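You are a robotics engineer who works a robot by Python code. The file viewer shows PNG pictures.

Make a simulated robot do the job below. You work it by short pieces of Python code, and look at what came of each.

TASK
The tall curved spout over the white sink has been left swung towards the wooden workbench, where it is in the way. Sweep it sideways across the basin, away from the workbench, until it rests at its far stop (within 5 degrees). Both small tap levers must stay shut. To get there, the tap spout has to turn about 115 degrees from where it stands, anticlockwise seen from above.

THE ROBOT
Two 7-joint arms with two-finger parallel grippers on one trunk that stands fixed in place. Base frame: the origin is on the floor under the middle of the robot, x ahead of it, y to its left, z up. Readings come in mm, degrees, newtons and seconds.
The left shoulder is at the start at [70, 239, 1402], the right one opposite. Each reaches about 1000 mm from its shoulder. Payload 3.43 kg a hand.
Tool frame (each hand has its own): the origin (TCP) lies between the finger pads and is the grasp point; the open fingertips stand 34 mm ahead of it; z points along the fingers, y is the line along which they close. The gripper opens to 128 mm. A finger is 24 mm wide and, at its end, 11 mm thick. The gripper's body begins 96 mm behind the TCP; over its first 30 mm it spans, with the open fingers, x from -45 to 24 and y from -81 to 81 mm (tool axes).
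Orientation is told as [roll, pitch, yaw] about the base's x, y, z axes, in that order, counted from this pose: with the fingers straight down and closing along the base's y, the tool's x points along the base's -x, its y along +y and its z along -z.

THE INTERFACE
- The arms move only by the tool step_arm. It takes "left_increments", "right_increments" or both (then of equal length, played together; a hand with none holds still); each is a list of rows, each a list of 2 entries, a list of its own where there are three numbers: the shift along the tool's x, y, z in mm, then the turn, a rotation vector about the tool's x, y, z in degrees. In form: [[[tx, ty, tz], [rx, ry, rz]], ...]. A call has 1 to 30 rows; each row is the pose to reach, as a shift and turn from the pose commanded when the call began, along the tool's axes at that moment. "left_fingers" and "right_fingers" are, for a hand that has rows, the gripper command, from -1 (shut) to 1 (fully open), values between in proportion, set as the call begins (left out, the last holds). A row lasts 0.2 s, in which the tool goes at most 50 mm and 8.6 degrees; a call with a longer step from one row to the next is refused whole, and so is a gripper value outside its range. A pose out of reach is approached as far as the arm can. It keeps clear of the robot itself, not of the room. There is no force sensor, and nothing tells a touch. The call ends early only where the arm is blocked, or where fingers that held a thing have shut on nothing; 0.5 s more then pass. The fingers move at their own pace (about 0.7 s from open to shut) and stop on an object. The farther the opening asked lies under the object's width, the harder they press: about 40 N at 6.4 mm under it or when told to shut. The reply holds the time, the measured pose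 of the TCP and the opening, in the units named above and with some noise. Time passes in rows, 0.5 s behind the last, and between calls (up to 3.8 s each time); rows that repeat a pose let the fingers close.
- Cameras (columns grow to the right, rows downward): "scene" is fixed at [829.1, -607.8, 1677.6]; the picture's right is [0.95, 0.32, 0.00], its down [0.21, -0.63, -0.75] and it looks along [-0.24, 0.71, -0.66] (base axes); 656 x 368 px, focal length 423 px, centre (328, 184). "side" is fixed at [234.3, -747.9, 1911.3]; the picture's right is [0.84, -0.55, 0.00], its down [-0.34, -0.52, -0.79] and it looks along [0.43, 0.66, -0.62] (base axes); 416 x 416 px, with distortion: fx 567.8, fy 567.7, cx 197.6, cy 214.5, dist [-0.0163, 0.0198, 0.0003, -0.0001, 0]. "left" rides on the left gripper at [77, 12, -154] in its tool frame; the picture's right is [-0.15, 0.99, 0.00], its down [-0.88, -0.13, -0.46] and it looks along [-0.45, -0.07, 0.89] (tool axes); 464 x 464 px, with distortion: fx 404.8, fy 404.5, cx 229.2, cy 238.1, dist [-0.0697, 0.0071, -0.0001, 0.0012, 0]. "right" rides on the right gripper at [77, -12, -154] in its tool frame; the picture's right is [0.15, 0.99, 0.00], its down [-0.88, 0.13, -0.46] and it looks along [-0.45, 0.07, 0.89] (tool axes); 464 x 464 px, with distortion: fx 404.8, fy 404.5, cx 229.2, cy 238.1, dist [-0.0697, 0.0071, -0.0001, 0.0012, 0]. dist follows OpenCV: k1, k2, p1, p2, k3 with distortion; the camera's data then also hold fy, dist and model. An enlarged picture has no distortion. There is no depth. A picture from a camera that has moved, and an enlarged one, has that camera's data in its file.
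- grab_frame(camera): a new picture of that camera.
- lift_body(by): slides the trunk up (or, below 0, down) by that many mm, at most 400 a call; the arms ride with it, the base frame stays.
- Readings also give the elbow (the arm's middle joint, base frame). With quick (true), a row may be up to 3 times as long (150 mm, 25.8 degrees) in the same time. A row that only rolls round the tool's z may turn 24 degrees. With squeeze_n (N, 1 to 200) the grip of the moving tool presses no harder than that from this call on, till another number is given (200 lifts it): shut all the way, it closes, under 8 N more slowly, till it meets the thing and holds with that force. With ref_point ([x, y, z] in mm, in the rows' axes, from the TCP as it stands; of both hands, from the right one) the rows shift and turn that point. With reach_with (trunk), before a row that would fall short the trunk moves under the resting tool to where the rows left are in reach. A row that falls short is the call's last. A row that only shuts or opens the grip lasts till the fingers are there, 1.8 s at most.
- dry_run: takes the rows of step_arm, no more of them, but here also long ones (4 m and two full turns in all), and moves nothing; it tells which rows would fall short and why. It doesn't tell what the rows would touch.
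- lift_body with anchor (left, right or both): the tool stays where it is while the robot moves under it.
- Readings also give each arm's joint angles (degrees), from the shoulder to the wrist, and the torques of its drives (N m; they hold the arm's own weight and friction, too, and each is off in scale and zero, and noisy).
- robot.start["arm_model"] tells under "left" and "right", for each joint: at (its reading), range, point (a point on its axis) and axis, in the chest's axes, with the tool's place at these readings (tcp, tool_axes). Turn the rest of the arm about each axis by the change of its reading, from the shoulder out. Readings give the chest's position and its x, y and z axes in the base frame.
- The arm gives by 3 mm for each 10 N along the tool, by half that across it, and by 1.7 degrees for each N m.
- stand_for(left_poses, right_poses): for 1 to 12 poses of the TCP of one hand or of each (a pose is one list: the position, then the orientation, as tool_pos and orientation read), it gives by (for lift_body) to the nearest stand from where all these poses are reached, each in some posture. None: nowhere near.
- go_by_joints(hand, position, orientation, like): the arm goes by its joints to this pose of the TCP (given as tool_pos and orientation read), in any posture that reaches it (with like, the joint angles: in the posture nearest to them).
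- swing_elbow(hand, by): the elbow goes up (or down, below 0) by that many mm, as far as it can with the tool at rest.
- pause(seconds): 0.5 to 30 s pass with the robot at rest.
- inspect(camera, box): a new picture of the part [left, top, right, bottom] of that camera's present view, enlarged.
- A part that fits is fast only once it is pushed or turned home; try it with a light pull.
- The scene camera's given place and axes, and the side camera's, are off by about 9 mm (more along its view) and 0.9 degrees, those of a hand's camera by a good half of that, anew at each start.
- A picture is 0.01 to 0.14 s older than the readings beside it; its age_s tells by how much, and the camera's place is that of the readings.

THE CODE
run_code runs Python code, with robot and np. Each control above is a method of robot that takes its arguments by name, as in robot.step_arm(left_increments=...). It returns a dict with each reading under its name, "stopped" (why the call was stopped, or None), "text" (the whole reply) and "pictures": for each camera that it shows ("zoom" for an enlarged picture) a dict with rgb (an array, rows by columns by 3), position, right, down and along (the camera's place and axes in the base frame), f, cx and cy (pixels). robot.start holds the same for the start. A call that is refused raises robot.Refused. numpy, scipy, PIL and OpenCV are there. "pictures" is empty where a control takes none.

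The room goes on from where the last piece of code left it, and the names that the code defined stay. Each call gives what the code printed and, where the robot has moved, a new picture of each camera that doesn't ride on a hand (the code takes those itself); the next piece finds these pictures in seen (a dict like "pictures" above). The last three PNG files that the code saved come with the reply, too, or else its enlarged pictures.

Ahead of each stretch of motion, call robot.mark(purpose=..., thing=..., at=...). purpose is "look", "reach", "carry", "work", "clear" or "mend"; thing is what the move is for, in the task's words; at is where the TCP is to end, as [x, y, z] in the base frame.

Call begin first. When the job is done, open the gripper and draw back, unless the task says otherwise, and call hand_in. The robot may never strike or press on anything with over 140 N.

Request:
begin()

```text
The code runs in /workdir/runs/start0.
time: 0.0
left_tool_pos: [490.8, 180.7, 1330.3]
left_orientation: [0.1, 0.0, 0.1]
left_opening: 127.9
left_joint angles: [109.7, 41.9, -87.1, 119.1, -69.5, 96.6, -101.2]
left_joint torques: [28.34, -2.19, 11.86, -2.71, 0.08, 0.01, 0.24]
left_elbow: [388.5, 500.0, 1517.8]
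right_tool_pos: [400.5, -186.0, 1277.6]
right_orientation: [0.0, 0.0, 0.1]
right_opening: 128.1
right_joint angles: [113.5, 45.5, -95.3, 137.4, -70.5, 85.9, -89.6]
right_joint torques: [17.57, -3.44, 6.85, -2.23, 0.14, 0.23, -0.06]
right_elbow: [368.2, -524.9, 1530.7]
trunk travel left (down, up): [-882.0, 58.0]
chest position: [5.2, -0.4, 1400.5]
chest axes: [[1.0, 0.0, -0.0037], [0.0, 1.0, 0.0001], [0.0037, -0.0001, 1.0]]
at 0 s; pictures: scene, side
```

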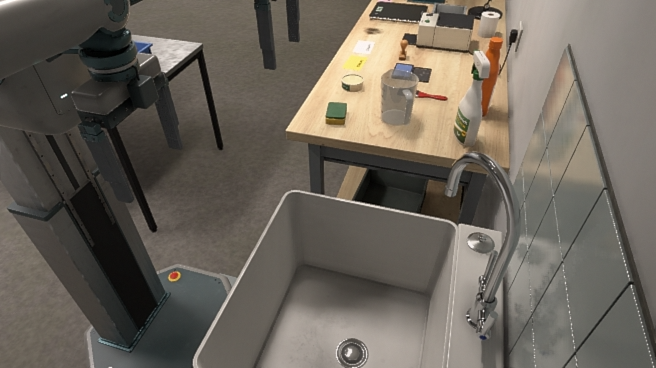

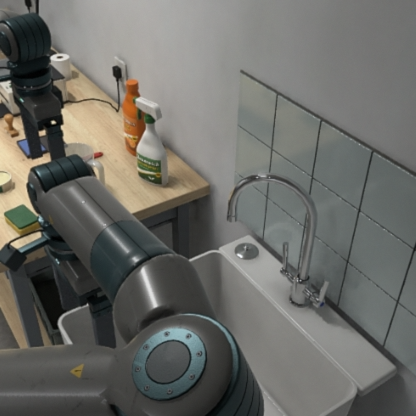

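```python
from PIL import Image
import json
print(robot.start.keys())
print(robot.start['arm_model'])
for k,p in robot.start['pictures'].items():
    print(k,{a:b for a,b in p.items() if a!='rgb'})
z1=robot.inspect(camera='scene',box=[410,135,560,360])
z2=robot.inspect(camera='side',box=[205,160,365,330])
for z in (z1,z2):
    p=z['pictures']['zoom'];print(p['rgb'].shape,{a:b for a,b in p.items() if a!='rgb'})
Image.fromarray(z1['pictures']['zoom']['rgb']).save('z1.png')
Image.fromarray(z2['pictures']['zoom']['rgb']).save('z2.png')
r=robot.grab_frame(camera='right');l=robot.grab_frame(camera='left')
Image.fromarray(np.hstack([l['pictures']['left']['rgb'],r['pictures']['right']['rgb']])).save('h.png')
```

```text
dict_keys(['stopped', 'text', 'time', 'left_tool_pos', 'left_orientation', 'left_opening', 'left_joint angles', 'left_joint torques', 'left_elbow', 'right_tool_pos', 'right_orientation', 'right_opening', 'right_joint angles', 'right_joint torques', 'right_elbow', 'trunk travel left (down, up)', 'chest position', 'chest axes', 'pictures', 'arm_model'])
{'left': {'at': [109.69, 41.92, -87.1, 119.1, -69.45, 96.6, -101.16], 'range': [[-66.0, 170.0], [-23.0, 147.0], [-147.0, 147.0], [2.0, 144.0], [-164.0, 164.0], [-115.0, 115.0], [-172.0, 172.0]], 'point': [[64.8, 163.4, 0.6], [64.8, 239.5, 0.6], [154.7, 325.4, 33.1], [384.4, 501.5, 118.0], [434.8, 403.8, 142.2], [479.0, 180.8, 169.0], [479.4, 180.8, 114.0]], 'axis': [[0.0, -1.0, 0.0001], [-0.3404, 0.0001, 0.9403], [-0.6997, -0.6681, -0.2532], [0.3717, -0.0377, -0.9276], [-0.1929, 0.9742, -0.1169], [0.9808, 0.195, 0.0067], [-0.0069, 0.0006, 1.0]], 'slides': [False, False, False, False, False, False, False], 'tcp': [480.6, 180.7, -67.0], 'tool_axes': [[-1.0, -0.0015, -0.0069], [-0.0015, 1.0, -0.0006], [0.0069, -0.0006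, -1.0]]}, 'right': {'at': [113.53, 45.51, -95.3, 137.4, -70.5, 85.91, -89.56], 'range': [[-66.0, 170.0], [-23.0, 147.0], [-147.0, 147.0], [2.0, 144.0], [-164.0, 164.0], [-115.0, 115.0], [-172.0, 172.0]], 'point': [[64.8, -163.2, 0.6], [64.8, -239.4, 0.6], [147.2, -331.0, 36.9], [362.0, -522.2, 128.1], [392.0, -413.7, 131.5], [390.4, -185.4, 115.1], [390.7, -185.4, 60.1]], 'axis': [[0.0, -1.0, 0.0001], [0.4026, -0.0001, -0.9154], [0.6415, -0.7133, 0.2822], [-0.3405, 0.0648, 0.938], [-0.007, 0.9974, -0.0715], [-0.9999, -0.0075, -0.0066], [0.0066, -0.0001, -1.0]], 'slides': [False, False, False, False, False, False, False], 'tcp': [391.9, -185.4, -120.9], 'tool_axes': [[-1.0, 0.0002, -0.0066], [0.0002, 1.0, -0.0001], [0.0066, -0.0001, -1.0]]}}
scene {'position': array([ 829.1, -607.8, 1677.6]), 'right': array([0.9478, 0.319 , 0.    ]), 'down': array([ 0.2111, -0.6271, -0.7498]), 'along': array([-0.2392,  0.7106, -0.6617]), 'f': 422.6, 'cx': 328.0, 'cy': 184.0, 'age_s': 0.062}
right {'position': array([ 324.4, -198.4, 1432.2]), 'right': array([-1.460e-01,  9.893e-01, -8.000e-04]), 'down': array([0.8809, 0.1304, 0.4551]), 'along': array([ 0.4502,  0.0658, -0.8905]), 'f': 404.8, 'cx': 229.2, 'cy': 238.1, 'fy': 404.5, 'dist': array([-0.0697,  0.0071, -0.0001,  0.0012,  0.    ]), 'model': 'radial', 'age_s': 0.032}
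left {'position': array([ 412.5,  192.4, 1483.2]), 'right': array([ 0.1461,  0.9892, -0.0011]), 'down': array([ 0.8809, -0.1296,  0.4553]), 'along': array([ 0.4503, -0.0675, -0.8903]), 'f': 404.8, 'cx': 229.2, 'cy': 238.1, 'fy': 404.5, 'dist': array([-0.0697,  0.0071, -0.0001,  0.0012,  0.    ]), 'model': 'radial', 'age_s': 0.038}
side {'position': array([ 234.3, -747.9, 1911.3]), 'right': array([ 0.8381, -0.5455,  0.    ]), 'down': array([-0.337 , -0.5178, -0.7863]), 'along': array([ 0.4289,  0.659 , -0.6179]), 'f': 567.8, 'cx': 197.6, 'cy': 214.5, 'fy': 567.7, 'dist': array([-0.0163,  0.0198,  0.0003, -0.0001,  0.    ]), 'model': 'radial', 'age_s': 0.053}
(368, 656, 3) {'position': array([ 829.1, -607.8, 1677.6]), 'right': array([0.9478, 0.319 , 0.    ]), 'down': array([ 0.2111, -0.6271, -0.7498]), 'along': array([-0.2392,  0.7106, -0.6617]), 'f': 691.1, 'cx': 119.5, 'cy': 80.1, 'age_s': 0.062}
(416, 416, 3) {'position': array([ 234.3, -747.9, 1911.3]), 'right': array([ 0.8381, -0.5455,  0.    ]), 'down': array([-0.337 , -0.5178, -0.7863]), 'along': array([ 0.4289,  0.659 , -0.6179]), 'f': 1387.3, 'cx': -6.0, 'cy': 133.3, 'age_s': 0.053}
at 0 s; pictures: z1.png, z2.png, h.png
```

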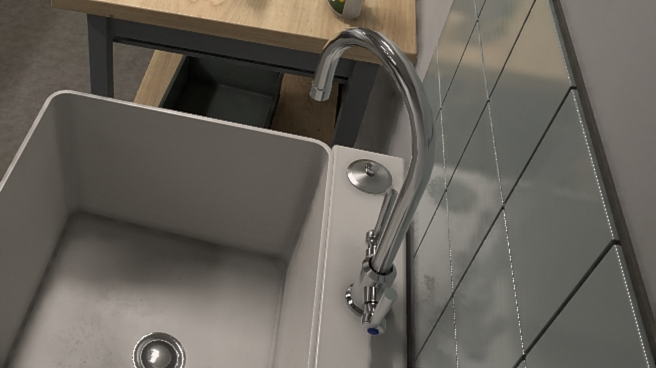

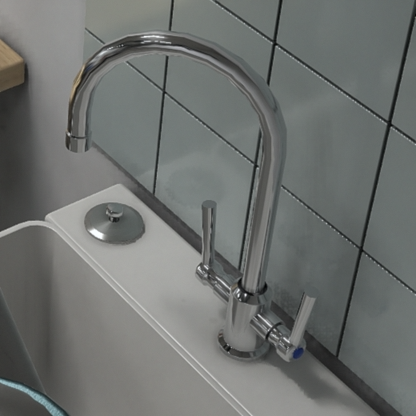

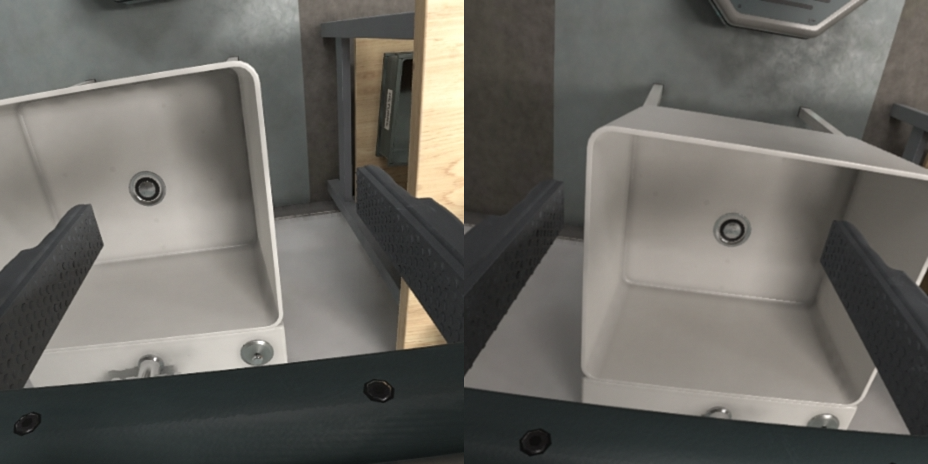

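```python
import cv2
def zoom(cam,box,name,scale=2):
    z=robot.inspect(camera=cam,box=box)['pictures']['zoom']
    im=Image.fromarray(z['rgb']); im=im.resize((im.width*scale,im.height*scale),Image.LANCZOS); im.save(name)
    z=dict(z); 
    z['f']*=scale; z['cx']=(z['cx']+.5)*scale-.5; z['cy']=(z['cy']+.5)*scale-.5; z['rgb']=np.array(im)
    print(name,z['rgb'].shape,z['f'],z['cx'],z['cy'])
    return z
A=zoom('scene',[420,140,560,245],'a.png')
B=zoom('scene',[420,240,560,350],'b.png')
C=zoom('side',[215,165,355,315],'c.png')
```

```text
a.png (736, 1312, 3) 2962.0 -479.1 308.9
b.png (736, 1312, 3) 2827.4 -427.5 -374.1
c.png (832, 832, 3) 3145.2 -68.5 275.1
at 0 s; pictures: a.png, b.png, c.png
```

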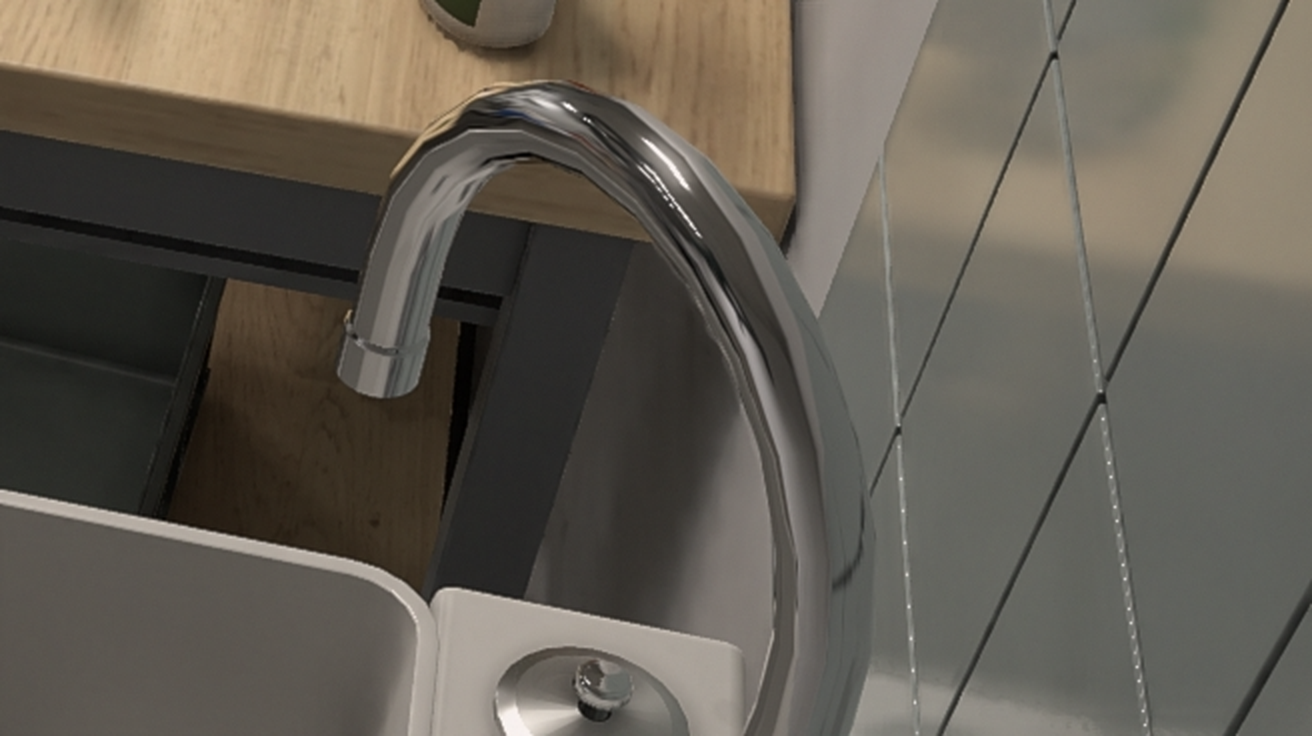

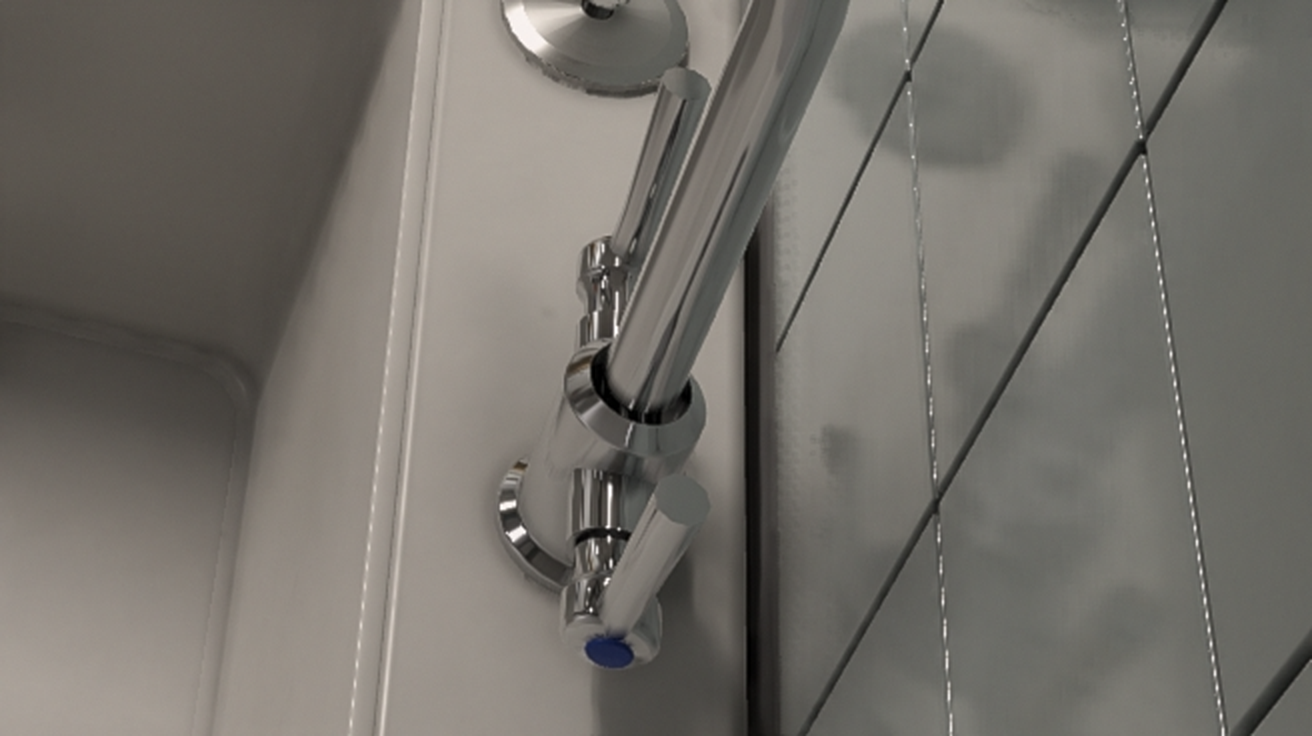

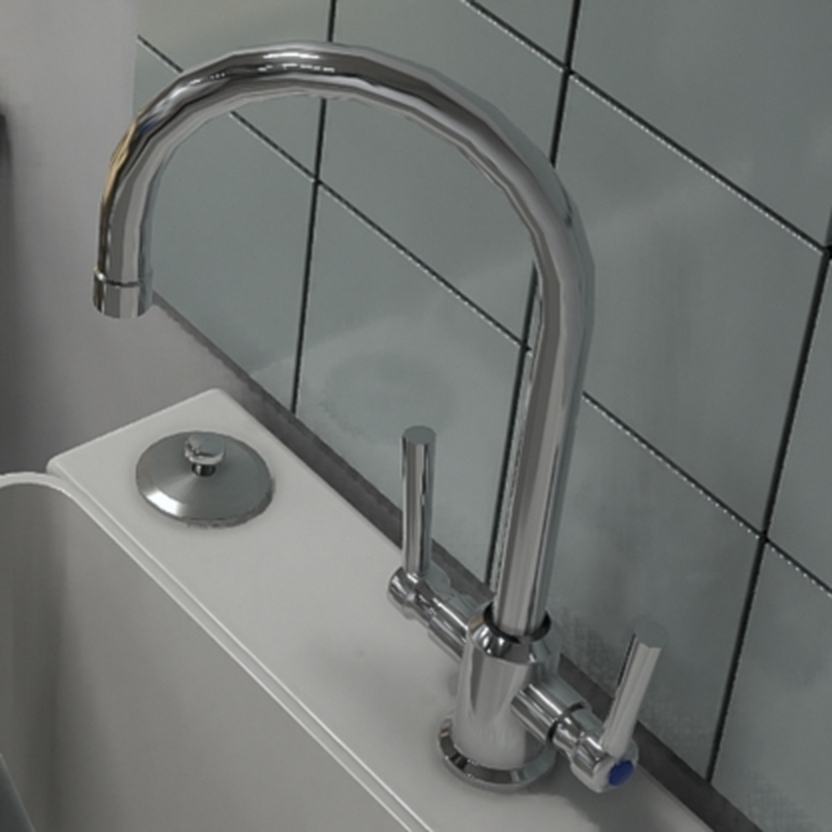

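```python
np.set_printoptions(precision=1,suppress=True)
def ray(c,u,v):
    if 'dist' in c:
        K=np.array([[c['f'],0,c['cx']],[0,c['fy'],c['cy']],[0,0,1]])
        x,y=cv2.undistortPoints(np.array([[[u,v]]],float),K,np.array(c['dist'])).ravel()
    else: x,y=(u-c['cx'])/c['f'],(v-c['cy'])/c['f']
    d=c['along']+x*c['right']+y*c['down']; return np.array(c['position']),d/np.linalg.norm(d)
def tri(*obs):
    M=np.zeros((3,3));b=np.zeros(3);rs=[ray(*o) for o in obs]
    for p,d in rs:
        P=np.eye(3)-np.outer(d,d);M+=P;b+=P@p
    X=np.linalg.solve(M,b)
    return X,[round(float(np.linalg.norm(np.cross(X-p,d))),1) for p,d in rs]
def proj(c,X):
    X=np.atleast_2d(X)-c['position'];q=np.stack([X@c['right'],X@c['down'],X@c['along']],1)
    if 'dist' in c:
        K=np.array([[c['f'],0,c['cx']],[0,c['fy'],c['cy']],[0,0,1]])
        return cv2.projectPoints(q,np.zeros(3),np.zeros(3),K,np.array(c['dist']))[0].reshape(-1,2)
    return np.stack([c['cx']+c['f']*q[:,0]/q[:,2],c['cy']+c['f']*q[:,1]/q[:,2]],1)
pts={'nozzle':((A,379,372),(C,122,302)),
'collar':((B,643,385),(C,518,622)),
'leverL':((B,685,84),(C,419,435)),
'leverR':((B,683,499),(C,651,634)),
'blue':((B,609,652),(C,621,773)),
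'plug':((A,604,682),(C,204,446)),
'cornerback':((A,742,645),(C,218,388)),
'cornerfront':((A,437,588),(C,47,461)),
}
for k,o in pts.items(): print(k,*tri(*o))
L0=l['pictures']['left'];R0=r['pictures']['right']
print('plug hands',tri((L0,258,355),(R0,826-464,424)))
print('drain',tri((L0,147,187),(R0,732-464,229)), tri((L0,147,187),(R0,732-464,229),(robot.start['pictures']['scene'],351,352)))
print('plug all',tri((L0,258,355),(R0,826-464,424),*pts['plug']))
ZL=zoom('left',[90,300,300,400],'zl.png');ZR=zoom('right',[220,370,420,450],'zr.png')
```

```text
nozzle [ 863.2   73.  1089.9] [2.6, 2.6]
collar [973.2 -69.  965.8] [6.4, 6.4]
leverL [ 967.6   -2.8 1025. ] [5.2, 5.2]
leverR [ 975.  -138.9 1015.1] [6.1, 6.1]
blue [ 976.  -135.9  930.8] [6.7, 6.7]
plug [961.8 133.5 921.3] [5.1, 5.1]
cornerback [1009.3  183.6  902. ] [6.6, 6.6]
cornerfront [906.8 184.4 898.8] [3.9, 3.9]
plug hands (array([970.3, 165.4, 894.7]), [0.9, 0.9])
drain (array([710.2, -49.1, 585.6]), [5.3, 5.3]) (array([712.6, -52. , 574.5]), [4.2, 8.1, 5.8])
plug all (array([973.4, 163.1, 892.7]), [3.0, 3.4, 7.1, 12.1])
zl.png (928, 928, 3) 1756.2 617.5 -29.1
zr.png (928, 928, 3) 1816.8 42.9 -200.7
at 0 s; pictures: zl.png, zr.png
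```

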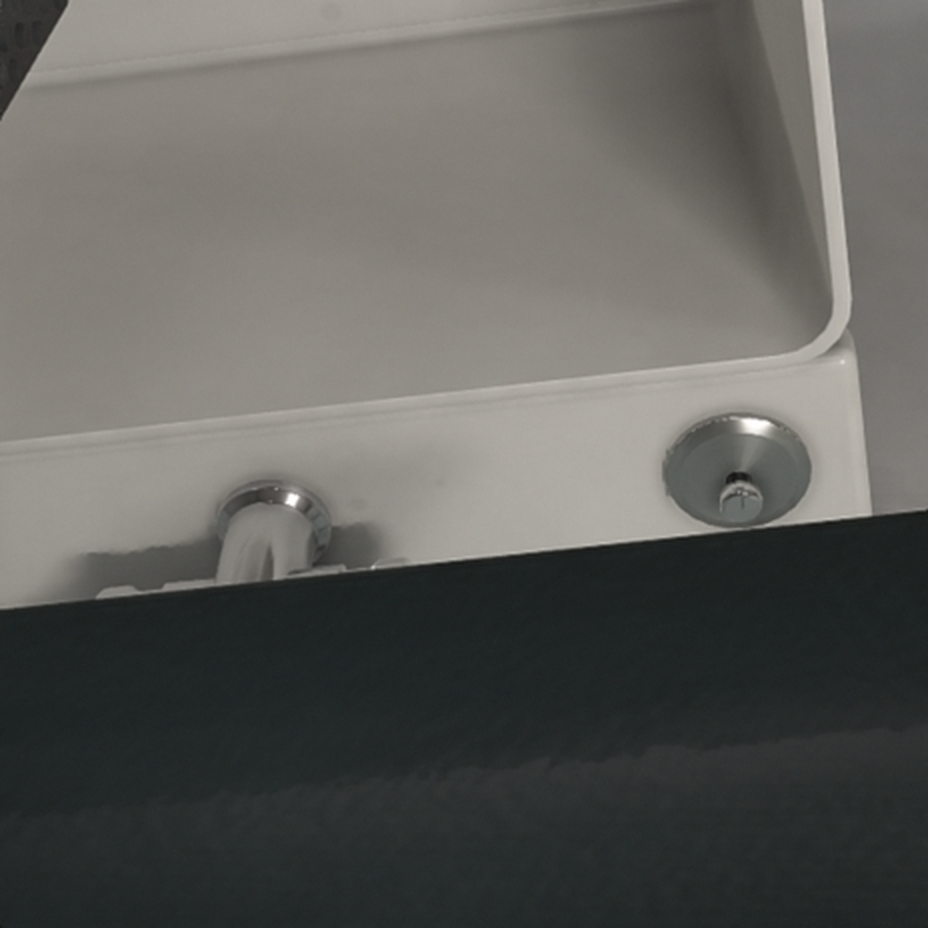

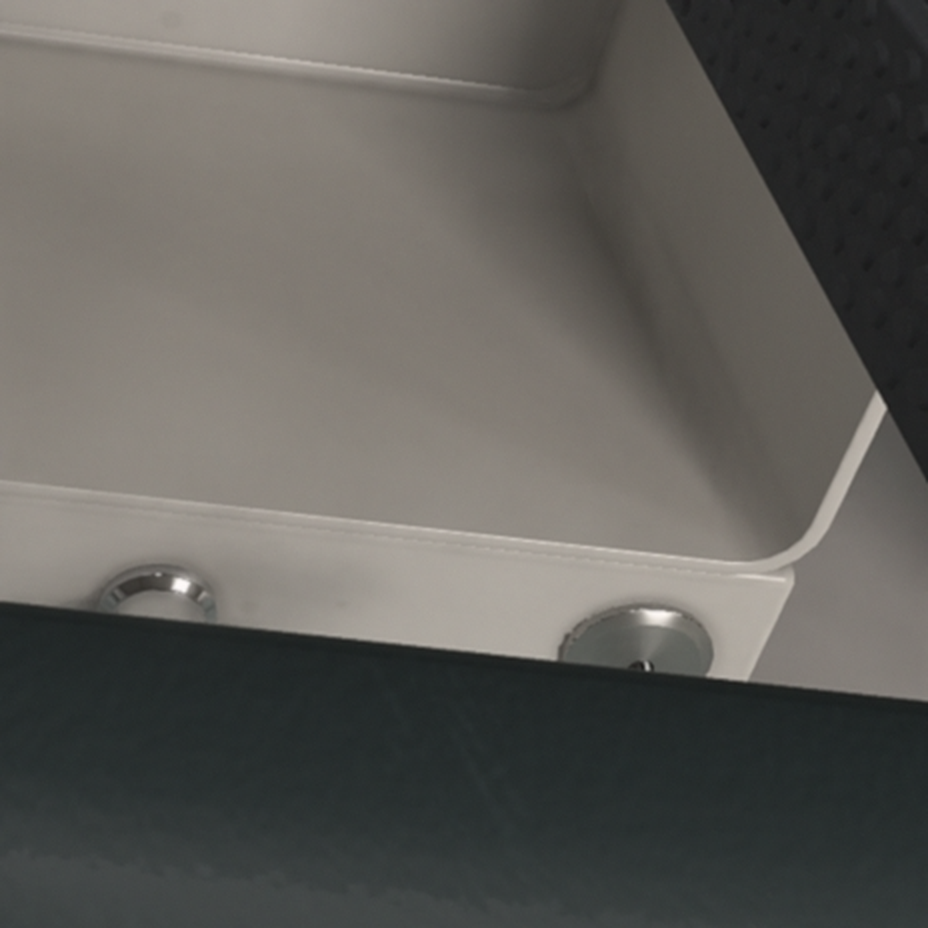

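```python
from scipy.spatial.transform import Rotation as Rot
R_def=np.diag([-1.,1,-1])
def Rm(o): return Rot.from_euler('xyz',o,degrees=True).as_matrix()@R_def
S=robot.start
from PIL import ImageDraw
D=zoom('scene',[230,0,330,80],'d.png');E=zoom('scene',[90,110,210,215],'e.png');F=zoom('side',[10,110,80,180],'f.png')
for c,h,n in((D,'left','d'),(E,'right','e'),(F,'left','f')):
    R=Rm(S[h+'_orientation']);p=np.array(S[h+'_tool_pos'])
    im=Image.fromarray(np.clip(255*(c['rgb']/255.)**.7,0,255).astype('uint8'));d=ImageDraw.Draw(im)
    for s in(-1,1):
        P=np.array([p+R@np.array([x,s*y,34]) for x,y in((-12,64),(12,64),(12,75),(-12,75))])
        uv=proj(c,P);print(n,s,uv.tolist())
        d.polygon([tuple(q) for q in uv],outline=(255,0,0))
    im.save(n+'.png')
```

```text
d.png (736, 1312, 3) 3887.6 1098.1 1693.3
e.png (736, 1312, 3) 2962.0 1904.1 519.3
f.png (832, 832, 3) 6724.6 2226.3 1241.3
d -1 [[739.2753011360071, 602.1100691916517], [637.7073351430012, 586.4083792663155], [617.3493033556388, 608.0470175873684], [719.7254347875012, 624.0426656904649]]
d 1 [[942.7872689281728, 373.79414146634053], [849.7836144511548, 360.99160261738257], [866.115318381978, 343.63256524988174], [958.4484531982662, 356.22417811384025]]
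e -1 [[607.602003287577, 579.8408859373181], [514.8157292580695, 556.224527870922], [481.6280320411538, 588.6725093056853], [575.2609920099935, 612.8731864752651]]
e 1 [[933.1287035480104, 247.3560510063238], [849.2682642759207, 229.22655702233948], [874.2005078705351, 204.85002459836988], [957.3669365440995, 222.59972567179256]]
f -1 [[669.6371488466655, 896.6357978077835], [526.3154499753587, 944.9649213782208], [553.2065797362116, 979.5383273476505], [697.2452849493654, 930.5416386985034]]
f 1 [[373.9141758711737, 533.4553197001999], [238.49805022384862, 574.9236514438929], [215.73506258913517, 545.657718046116], [350.5078729505997, 504.70979411626263]]
at 0 s; pictures: d.png, e.png, f.png
```

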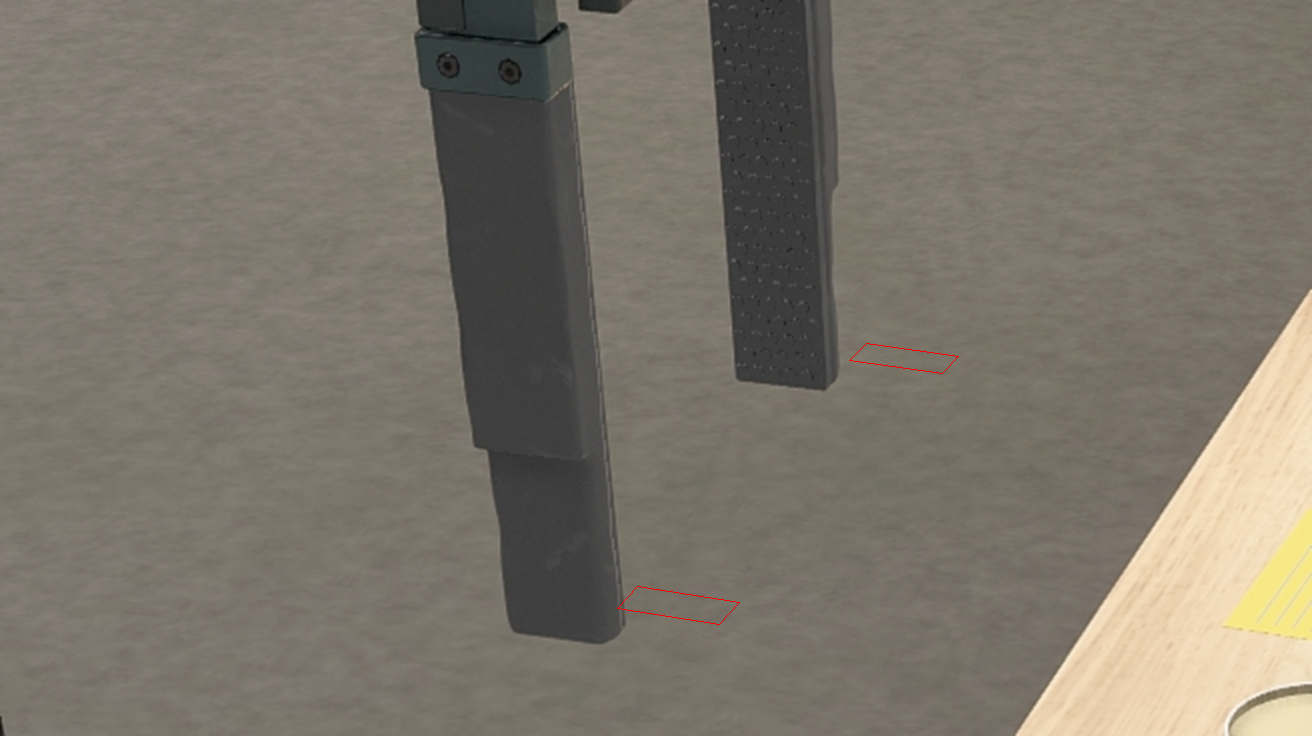

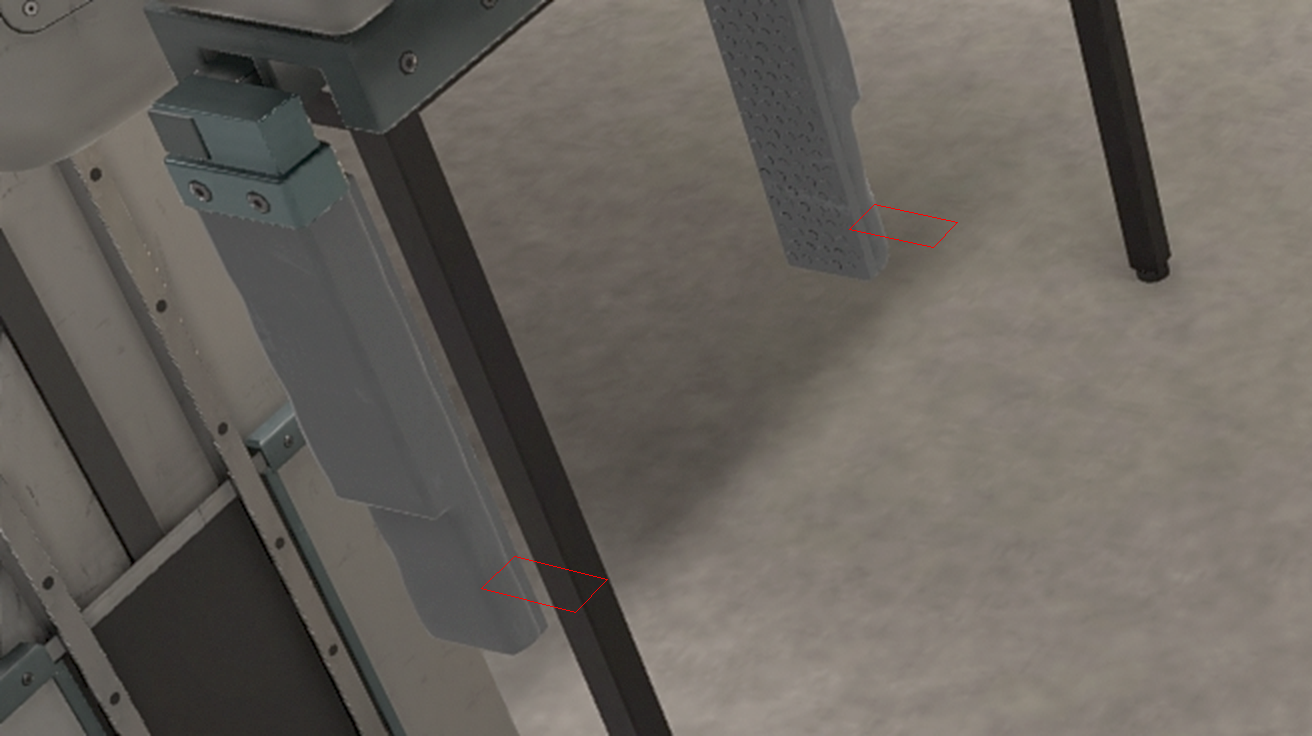

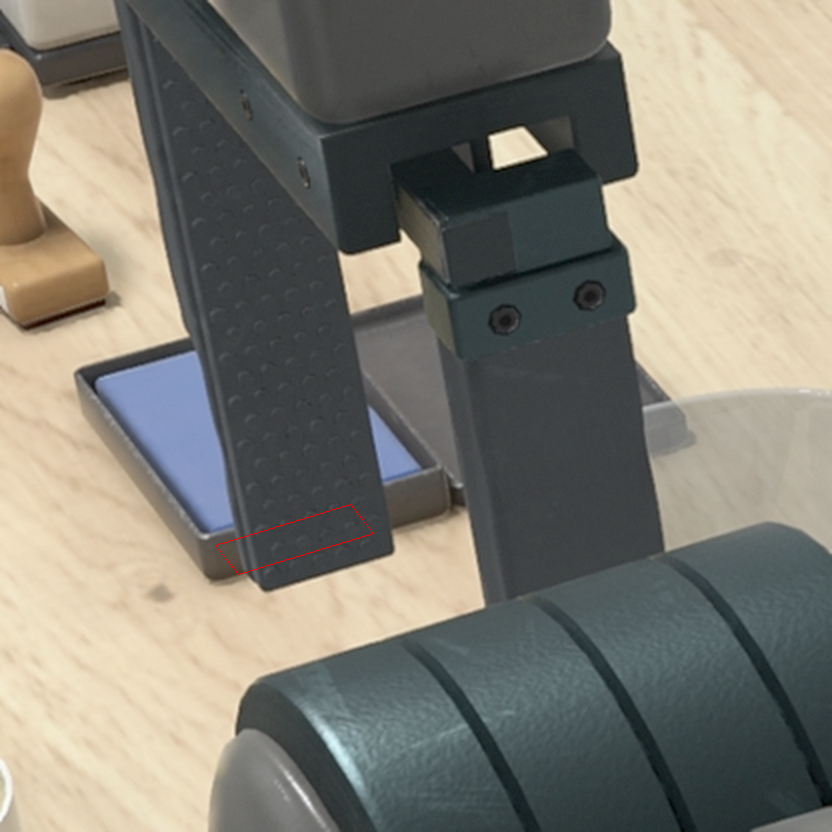

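```python
from scipy.optimize import least_squares
S0=dict(S['pictures']['scene']);L0=dict(L0);R0=dict(R0)
for c in(A,B,D,E,S0):c['cam']='scene'
for c in(C,F):c['cam']='side'
for c in(L0,ZL):c['cam']='left'
for c in(R0,ZR):c['cam']='right'
cams=['scene','side','left','right']
def corr(c,x):
    i=cams.index(c['cam']);t=x[6*i:6*i+3];w=x[6*i+3:6*i+6]
    M=np.stack([c['right'],c['down'],c['along']],1)
    M2=M@Rot.from_rotvec(w,degrees=True).as_matrix()
    o=dict(c);o['position']=c['position']+M@t;o['right'],o['down'],o['along']=M2.T
    return o
def tp(h,v,st=S): return np.array(st[h+'_tool_pos'])+Rm(st[h+'_orientation'])@np.array(v,float)
known=[(tp('left',[-12,64,34]),(D,828,390)),(tp('left',[12,64,34]),(D,735,380)),
(tp('left',[-12,-64,34]),(D,625,627)),
(tp('right',[-12,64,34]),(E,872,281)),(tp('right',[12,64,34]),(E,787,264)),(tp('right',[-12,-64,34]),(E,547,628)),
(tp('left',[-12,64,34]),(F,396,552)),(tp('left',[12,64,34]),(F,263,591))]
P={k:list(v) for k,v in pts.items()}
P['plug'].append((ZL,741,500))
P['cornerfront']+= [(ZL,856,349),(ZR,794,572)]
P['drain']=[(L0,147,187),(R0,268,229),(S0,351,352)]
P['base']=[(B,580,520),(C,497,742),(ZL,274,527),(ZR,157,607)]
P['plugbase']=[(C,204,480),(ZL,737,470),(ZR,635,654),(B,595,22)]
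def solve(P,known,extra=None):
    names=list(P)
    x0=np.concatenate([np.zeros(24)]+[tri(*P[k])[0] for k in names])
    def res(x):
        X={k:x[24+3*i:27+3*i] for i,k in enumerate(names)};r=[]
        for i in range(4):
            s=1 if i<2 else .55
            r+=list(x[6*i:6*i+3]/(np.array([6,6,10])*s))+list(x[6*i+3:6*i+6]/(.6*s))
        def e(Xp,o,sig):
            c=corr(o[0],x);dist=np.linalg.norm(Xp-c['position'])
            return list((proj(c,Xp)[0]-o[1:])/c['f']*dist/sig)
        for Xp,o in known:r+=e(Xp,o,1.)
        for k in names:
            for o in P[k]:r+=e(X[k],o,3. if k in('drain','cornerfront') else 1.2)
        r+=list((X['collar']-X['base'])[:2]/1.)
        r+=[(X['leverL']-X['leverR'])[2]/1.,(X['cornerback']-X['cornerfront'])[2]/1.5,((X['base']-X['cornerback'])[2]-3)/2.]
        r+=list(((X['leverL']+X['leverR'])/2-X['collar'])[:2]/1.5)
        return np.array(r)
    s=least_squares(res,x0)
    X={k:s.x[24+3*i:27+3*i] for i,k in enumerate(names)}
    cov=np.linalg.inv(s.jac.T@s.jac);sd=np.sqrt(np.diag(cov))
    print('cost',s.cost,'max',np.abs(s.fun).max());print(s.x[:24].reshape(4,6))
    for i,k in enumerate(names):print(k,X[k],sd[24+3*i:27+3*i])
    return s.x[:24],X
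xc,X=solve(P,known)
piv=X['collar'];nz=X['nozzle'];d=(nz-piv)[:2];rad=np.linalg.norm(d);a0=np.degrees(np.arctan2(d[1],d[0]));print(rad,a0)
# centre line in the spout's plane
u=np.r_[d/rad,0];n=np.array([-u[1],u[0],0])
for c,uvs in((C,[(122,302),(123,270),(124,235),(130,185),(160,125),(215,85),(300,68),(400,85),(480,130),(540,195),(565,270),(560,350),(540,480)]),):
    for q in uvs:
        p,dd=ray(corr(c,xc),*q);t=(piv-p)@n/(dd@n);Y=p+t*dd;print(q,round((Y-piv)@u,1),round(Y[2],1))
cc=corr(C,xc);print('diam tube',52/cc['f']*((nz-cc['position'])@cc['along']),'nozzle',59/cc['f']*((nz-cc['position'])@cc['along']))
```

```text
cost 15.519349314216386 max 2.6768748117099603
[[ 4.2 -3.2 -7.8 -0.2  0.9  1.6]
 [-2.8  1.3 -5.1  0.3  0.1 -0.4]
 [ 1.1  1.   3.4 -0.1  0.2 -0.1]
 [-0.9 -2.1  4.1  0.4 -0.2 -0.1]]
nozzle [ 886.7  104.5 1063.3] [2.1 3.6 3.4]
collar [994.6 -52.8 943.1] [2.9 3.  4.1]
leverL [993.9  22.1 996.9] [2.8 3.5 3.9]
leverR [ 994.4 -127.   996.8] [3. 3. 4.]
blue [ 994.  -125.9  912.8] [3.4 3.7 5.5]
plug [991.1 166.8 885.4] [2.9 3.8 4.1]
cornerback [1043.8  222.5  861.3] [3.3 4.4 4.3]
cornerfront [934.8 223.6 860.7] [3.2 4.4 4.4]
drain [719.2 -51.4 556. ] [3.6 3.5 7.9]
base [994.2 -52.7 866. ] [3.  3.  4.1]
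plugbase [992.  165.8 864.6] [3.  3.8 4.2]
190.73746982409247 124.45895202381482
(122, 302) 190.8 1063.3
(123, 270) 191.1 1080.8
(124, 235) 191.6 1099.7
(130, 185) 190.1 1126.7
(160, 125) 178.5 1160.9
(215, 85) 156.1 1187.0
(300, 68) 121.3 1204.7
(400, 85) 80.1 1207.5
(480, 130) 46.1 1195.1
(540, 195) 18.8 1171.0
(565, 270) 4.3 1137.6
(560, 350) 1.0 1097.0
(540, 480) 0.4 1025.9
diam tube 22.662003487685567 nozzle 25.71265780333555
at 0 s; pictures: none, as the robot has not moved
```

```python
from scipy.spatial.transform import Slerp
def rows_from(p0,R0_,poses):
    return [[(R0_.T@(p-p0)).tolist(),Rot.from_matrix(R0_.T@R).as_rotvec(degrees=True).tolist()] for p,R in poses]
def arc(a,z=1098,pv=None,rr=None):
    pv=piv if pv is None else pv; rr=rad if rr is None else rr
    return np.array([pv[0]+rr*np.cos(np.radians(a)),pv[1]+rr*np.sin(np.radians(a)),z])
pc=np.array(S['right_tool_pos']);Rc=Rm(S['right_orientation'])
for pitch,y0,y1 in((-80,-5,35),(-75,0,35),(-70,-10,35)):
    R=Rm([0,pitch,y0]);g=arc(a0)
    poses=[(g-110*R[:,2],R),(g,R)]+[(arc(a0+117*t),Rm([0,pitch,y0+(y1-y0)*t])) for t in np.linspace(0,1,9)[1:]]
    poses.append((poses[-1][0]-130*poses[-1][1][:,2],poses[-1][1]))
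    o=robot.dry_run(right_increments=rows_from(pc,Rc,poses));print(pitch,y0,y1,o)
```

```text
-80 -5 35 {'stopped': None, 'text': 'right hand would fall short: row 4, 5, 6, 7, 8, 9, 10, 11 (row 4: joint 3, 5 at its end (1 is at the shoulder); short by 25.0 mm and 3.0 degrees; another posture of the arm reaches the last pose; with reach_with the robot looks for a place from which the rows are in reach)', 'right hand would fall short': 'row 4, 5, 6, 7, 8, 9, 10, 11 (row 4: joint 3, 5 at its end (1 is at the shoulder); short by 25.0 mm and 3.0 degrees; another posture of the arm reaches the last pose; with reach_with the robot looks for a place from which the rows are in reach)', 'pictures': {}}
-75 0 35 {'stopped': None, 'text': 'right hand would fall short: row 4, 5, 6, 7, 8, 9, 10, 11 (row 4: joint 3, 5 at its end (1 is at the shoulder); short by 25.0 mm and 3.0 degrees; another posture of the arm reaches the last pose; with reach_with the robot looks for a place from which the rows are in reach)', 'right hand would fall short': 'row 4, 5, 6, 7, 8, 9, 10, 11 (row 4: joint 3, 5 at its end (1 is at the shoulder); short by 25.0 mm and 3.0 degrees; another posture of the arm reaches the last pose; with reach_with the robot looks for a place from which the rows are in reach)', 'pictures': {}}
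-70 -10 35 {'stopped': None, 'text': 'right hand would fall short: row 1, 2, 5, 6, 7, 8, 9, 10, 11 (row 1: the arm would meet the other arm; short by 150.0 mm and 20.0 degrees; another posture of the arm reaches the last pose; with reach_with the robot looks for a place from which the rows are in reach)', 'right hand would fall short': 'row 1, 2, 5, 6, 7, 8, 9, 10, 11 (row 1: the arm would meet the other arm; short by 150.0 mm and 20.0 degrees; another posture of the arm reaches the last pose; with reach_with the robot looks for a place from which the rows are in reach)', 'pictures': {}}
at 0 s; pictures: scene, side
```

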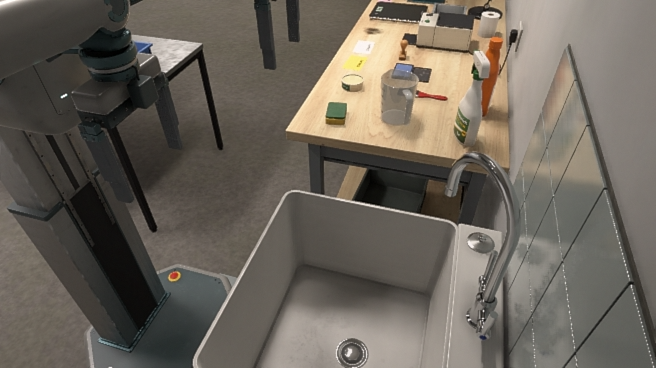

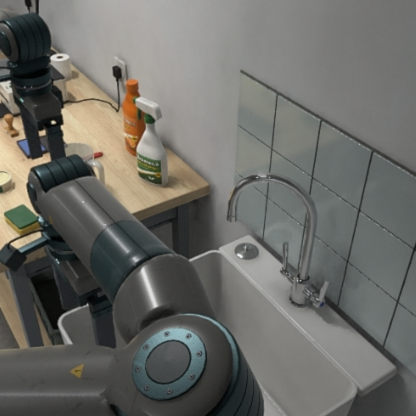

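```python
for pitch in(-45,-50,-55,-60,-65):
  for y0,y1 in((-10,35),(0,35),(10,35),(0,20)):
    R=Rm([0,pitch,y0]);g=arc(a0)
    poses=[(g-85*R[:,2],R),(g,R)]+[(arc(a0+119*t),Rm([0,pitch,y0+(y1-y0)*t])) for t in np.linspace(0,1,9)[1:]]
    poses.append((poses[-1][0]-130*poses[-1][1][:,2],poses[-1][1]))
    o=robot.dry_run(right_increments=rows_from(pc,Rc,poses));print(pitch,y0,y1,o['text'][:190])
```

```text
-45 -10 35 right hand would fall short: row 10, 11 (row 10: joint 7 at its end (1 is at the shoulder); short by 39.0 mm and 4.0 degrees; another posture of the arm reaches the last pose; with reach_wit
-45 0 35 right hand would fall short: row 10, 11 (row 10: joint 7 at its end (1 is at the shoulder); short by 39.0 mm and 4.0 degrees; another posture of the arm reaches the last pose; with reach_wit
-45 10 35 right hand would fall short: row 10, 11 (row 10: joint 7 at its end (1 is at the shoulder); short by 48.0 mm and 3.0 degrees; another posture of the arm reaches the last pose; with reach_wit
-45 0 20 every row is in reach
-50 -10 35 right hand would fall short: row 11 (row 11: joint 3, 5 at its end (1 is at the shoulder); short by 24.0 mm and 1.0 degrees; another posture of the arm reaches the last pose; with reach_with
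-50 0 35 right hand would fall short: row 11 (row 11: joint 3, 5 at its end (1 is at the shoulder); short by 24.0 mm and 1.0 degrees; another posture of the arm reaches the last pose; with reach_with
-50 10 35 right hand would fall short: row 11 (row 11: joint 3, 5 at its end (1 is at the shoulder); short by 24.0 mm and 1.0 degrees; another posture of the arm reaches the last pose; with reach_with
-50 0 20 every row is in reach
-55 -10 35 every row is in reach
-55 0 35 every row is in reach
-55 10 35 every row is in reach
-55 0 20 every row is in reach
-60 -10 35 right hand would fall short: row 6, 7 (row 6: joint 5 at its end (1 is at the shoulder); short by 11.0 mm and 1.0 degrees; another posture of the arm reaches the last pose; with reach_with t
-60 0 35 right hand would fall short: row 6 (row 6: joint 5 at its end (1 is at the shoulder); short by 35.0 mm and 3.0 degrees; another posture of the arm reaches the last pose; with reach_with the 
-60 10 35 every row is in reach
-60 0 20 right hand would fall short: row 7, 8 (row 7: joint 5 at its end (1 is at the shoulder); short by 47.0 mm and 3.0 degrees; another posture of the arm reaches the last pose; with reach_with t
-65 -10 35 right hand would fall short: row 6, 7, 8, 9, 10, 11 (row 6: joint 3, 5 at its end (1 is at the shoulder); short by 44.0 mm and 5.0 degrees; another posture of the arm reaches the last pose; 
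-65 0 35 right hand would fall short: row 5, 6, 7, 8, 9, 10, 11 (row 5: joint 3, 5 at its end (1 is at the shoulder); short by 32.0 mm and 3.0 degrees; another posture of the arm reaches the last pos
-65 10 35 right hand would fall short: row 4, 5, 6, 7, 8, 9, 10, 11 (row 4: joint 3, 5 at its end (1 is at the shoulder); short by 23.0 mm and 2.0 degrees; another posture of the arm reaches the last 
-65 0 20 right hand would fall short: row 6, 7, 8, 9, 10, 11 (row 6: joint 3, 5 at its end (1 is at the shoulder); short by 45.0 mm and 2.0 degrees; another posture of the arm reaches the last pose;
at 0 s; pictures: scene, side
```

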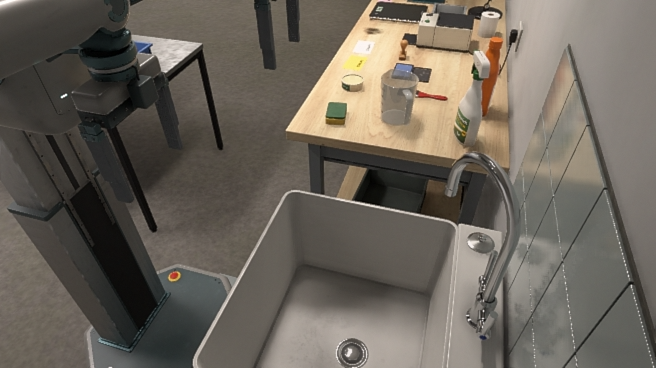

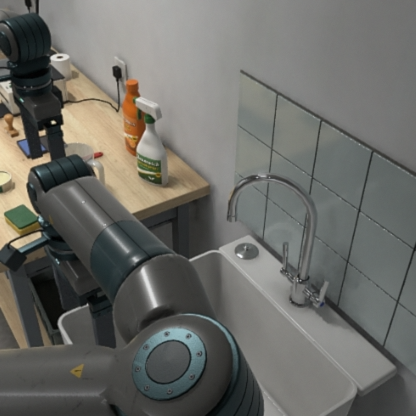

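```python
AM=S['arm_model']['right']
def fk(q,st=S,full=False):
    Rr=np.eye(3);t=np.zeros(3);ps=[];ax=[]
    for i in range(7):
        p=np.array(AM['point'][i]);a=np.array(AM['axis'][i]);a=a/np.linalg.norm(a)
        ps.append(Rr@p+t);ax.append(Rr@a)
        Ri=Rot.from_rotvec(a*np.radians(q[i]-AM['at'][i])).as_matrix()
        t=Rr@(p-Ri@p)+t;Rr=Rr@Ri
    Cx=np.array(st['chest axes']).T;cp=np.array(st['chest position'])
    p=Cx@(Rr@np.array(AM['tcp'])+t)+cp;R=Cx@Rr@np.array(AM['tool_axes']).T
    ps=np.array(ps)@Cx.T+cp;ax=np.array(ax)@Cx.T
    J=np.vstack([np.cross(ax,p-ps).T/1000,ax.T])
    return p,R,J,ps
def ik(q,p,R):
    q=np.array(q,float)
    for _ in range(30):
        pp,RR,J,_=fk(q);e=np.r_[(p-pp)/1000,Rot.from_matrix(R@RR.T).as_rotvec()]
        q+=np.degrees(J.T@np.linalg.solve(J@J.T+1e-4*np.eye(6),e))*.7
    return q
print(fk(S['right_joint angles'])[0])
def line(p0,Ra,p1,Rb,n):
    sl=Slerp([0,1],Rot.from_matrix([Ra,Rb]));return [(p0+(p1-p0)*t,sl(t).as_matrix()) for t in np.linspace(0,1,n+1)[1:]]
for p0_,p1_,y0,y1 in((-48,-48,0,20),(-48,-40,0,20),(-50,-45,0,10)):
    R=Rm([0,p0_,y0]);g=arc(a0)
    poses=line(pc,Rc,g-100*R[:,2],R,15)+[(g,R)]+[(arc(a0+119*t),Rm([0,p0_+(p1_-p0_)*t,y0+(y1-y0)*t])) for t in np.linspace(0,1,9)[1:]]
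    poses.append((poses[-1][0]-130*poses[-1][1][:,2],poses[-1][1]))
    q=S['right_joint angles'];print(p0_,p1_,y0,y1,robot.dry_run(right_increments=rows_from(pc,Rc,poses))['text'])
    for i,(p,R) in enumerate(poses):
        q=ik(q,p,R)
        if i>=14 or i%4==0: ps=fk(q)[3];print(i,q,ps[3],ps[5])
```

```text
[ 396.6 -185.7 1278. ]
-48 -48 0 20 every row is in reach
0 [112.1  42.1 -96.3 134.2 -75.4  85.  -89.4] [ 385.9 -503.1 1525.2] [ 414.8 -166.7 1505.7]
4 [ 107.5   29.5 -100.   122.1  -93.8   81.5  -87.4] [ 442.2 -423.  1512.3] [ 472.8  -89.2 1466.9]
8 [ 102.8   17.5 -103.8  106.1 -110.4   77.   -87.2] [ 479.4 -338.4 1485.7] [ 534.   -11.8 1416.8]
12 [  97.1    4.8 -107.4   84.3 -124.7   69.7  -88.6] [ 497.4 -244.2 1443.9] [ 600.8   65.7 1356.5]
14 [  93.3   -2.7 -109.2   69.5 -130.7   64.1  -90.2] [ 496.4 -189.1 1414.9] [ 637.   104.5 1322.9]
15 [  83.9  -11.3 -110.    39.9 -127.8   50.  -104.8] [ 480.6 -125.9 1346.1] [ 711.3  104.5 1256. ]
16 [  87.6   -1.3 -112.4   61.7 -133.7   53.7  -94. ] [ 496.7 -200.  1370.4] [ 674.7   63.8 1256. ]
17 [  89.5    6.7 -113.5   75.3 -138.    54.8  -89.7] [ 498.8 -260.2 1384.1] [ 648.2   14.9 1256. ]
18 [  90.7   14.1 -114.7   84.  -141.1   53.3  -88.9] [ 492.9 -315.2 1392.6] [ 633.5  -39.6 1256. ]
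19 [  91.6   20.7 -115.9   88.4 -142.8   49.2  -91.1] [ 481.3 -363.8 1398.5] [ 631.6  -96.4 1256. ]
20 [  92.6   26.  -117.6   88.4 -142.3   42.5  -95.7] [ 468.  -401.4 1403.6] [ 642.9 -152.3 1256. ]
21 [  93.7   28.9 -120.2   84.1 -138.2   33.6 -102.7] [ 458.8 -422.3 1409.6] [ 666.6 -204.  1256. ]
22 [  95.6   28.3 -125.9   75.4 -127.6   22.4 -113.2] [ 459.6 -419.8 1419.6] [ 701.2 -248.6 1256. ]
23 [  98.6   21.6 -141.1   61.9  -83.6    7.4 -148.1] [ 475.  -378.6 1436.7] [ 744.6 -283.5 1255.9]
24 [ 113.4   35.4 -140.6   89.8 -123.    16.5 -112.3] [ 411.5 -471.  1521.3] [ 653.8 -316.5 1342.9]
-48 -40 0 20 every row is in reach
0 [112.1  42.1 -96.3 134.2 -75.4  85.  -89.4] [ 385.9 -503.1 1525.2] [ 414.8 -166.7 1505.7]
4 [ 107.5   29.5 -100.   122.1  -93.8   81.5  -87.4] [ 442.2 -423.  1512.3] [ 472.8  -89.2 1466.9]
8 [ 102.8   17.5 -103.8  106.1 -110.4   77.   -87.2] [ 479.4 -338.4 1485.7] [ 534.   -11.8 1416.8]
12 [  97.1    4.8 -107.4   84.3 -124.7   69.7  -88.6] [ 497.4 -244.2 1443.9] [ 600.8   65.7 1356.5]
14 [  93.3   -2.7 -109.2   69.5 -130.7   64.1  -90.2] [ 496.4 -189.1 1414.9] [ 637.   104.5 1322.9]
15 [  83.9  -11.3 -110.    39.9 -127.8   50.  -104.8] [ 480.6 -125.9 1346.1] [ 711.3  104.5 1256. ]
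16 [  87.5   -1.4 -111.8   61.  -132.1   53.8  -95.6] [ 496.6 -199.2 1370.4] [ 677.5   64.  1259. ]
17 [  89.6    6.6 -112.7   74.2 -134.7   54.6  -92.7] [ 498.9 -259.  1385. ] [ 653.8   15.4 1262. ]
18 [  91.    13.8 -113.7   82.5 -135.9   53.   -93.3] [ 493.3 -313.1 1395. ] [ 641.9  -38.5 1264.9]
19 [  92.2   20.2 -115.    86.4 -135.1   48.9  -97.2] [ 482.5 -359.8 1402.8] [ 642.9  -94.4 1267.8]
20 [  93.4   25.  -116.8   85.8 -131.4   42.7 -104.5] [ 470.6 -394.7 1410. ] [ 657.  -149.2 1270.6]
21 [  94.7   27.5 -119.5   80.8 -122.8   35.  -116. ] [ 463.1 -412.3 1416.9] [ 683.4 -199.5 1273.4]
22 [  95.2   27.  -122.5   71.1 -105.5   28.  -135.5] [ 464.  -410.  1418.9] [ 720.8 -242.4 1276.1]
23 [  91.2   24.7 -117.9   55.7  -82.6   28.9 -165.8] [ 471.3 -392.9 1394. ] [ 766.8 -275.4 1278.8]
24 [ 108.5   36.  -127.    82.3  -92.4   30.7 -147.3] [ 419.2 -470.7 1497.3] [ 688.3 -303.9 1378.4]
-50 -45 0 10 every row is in reach
0 [112.1  42.1 -96.3 134.3 -75.6  85.  -89.3] [ 385.8 -503.1 1525.2] [ 414.1 -166.7 1505.5]
4 [ 107.5   29.5 -100.1  122.7  -94.7   81.4  -86.6] [ 442.2 -423.1 1512.2] [ 469.4  -89.2 1465.3]
8 [ 102.7   17.5 -104.1  107.2 -112.1   77.2  -85.8] [ 479.6 -338.7 1484.7] [ 528.3  -11.8 1412.8]
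12 [  96.8    4.9 -108.    85.7 -127.3   70.2  -86.4] [ 497.6 -245.2 1441.6] [ 593.5   65.7 1349.4]
14 [  93.    -2.4 -109.9   71.1 -133.9   64.7  -87.4] [ 496.7 -190.9 1412. ] [ 629.3  104.5 1314. ]
15 [  83.9  -10.7 -110.8   41.8 -131.1   49.9 -101.1] [ 481.6 -130.  1345.3] [ 705.9  104.5 1249.7]
16 [  87.3   -1.6 -112.6   61.9 -135.9   54.9  -91.4] [ 496.3 -197.7 1368.2] [ 670.9   67.6 1251.7]
17 [  89.2    5.9 -113.5   74.9 -139.    57.1  -87.2] [ 499.  -254.  1381.9] [ 645.6   22.5 1253.7]
18 [  90.5   12.8 -114.4   83.4 -140.9   56.7  -86.2] [ 494.4 -305.8 1391.2] [ 632.   -28.2 1255.6]
19 [  91.5   19.1 -115.5   87.7 -141.7   53.8  -87.9] [ 484.7 -351.8 1398. ] [ 631.   -81.1 1257.5]
20 [  92.5   24.1 -116.8   87.9 -140.5   48.6  -92. ] [ 473.3 -387.9 1403.5] [ 642.9 -133.1 1259.4]
21 [  93.3   27.  -118.5   83.9 -136.5   41.5  -98.6] [ 464.8 -409.  1408. ] [ 666.9 -180.9 1261.2]
22 [  94.    27.2 -121.2   75.6 -127.9   33.3 -108.7] [ 464.  -410.8 1411.5] [ 701.7 -221.5 1263.1]
23 [  93.8   24.2 -124.8   62.8 -109.5   25.3 -126.8] [ 472.2 -390.6 1409.3] [ 745.1 -252.4 1264.9]
24 [ 108.8   35.4 -128.6   90.9 -121.3   34.3 -110.1] [ 420.9 -467.3 1499.2] [ 654.5 -268.4 1356.8]
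at 0 s; pictures: scene, side
```

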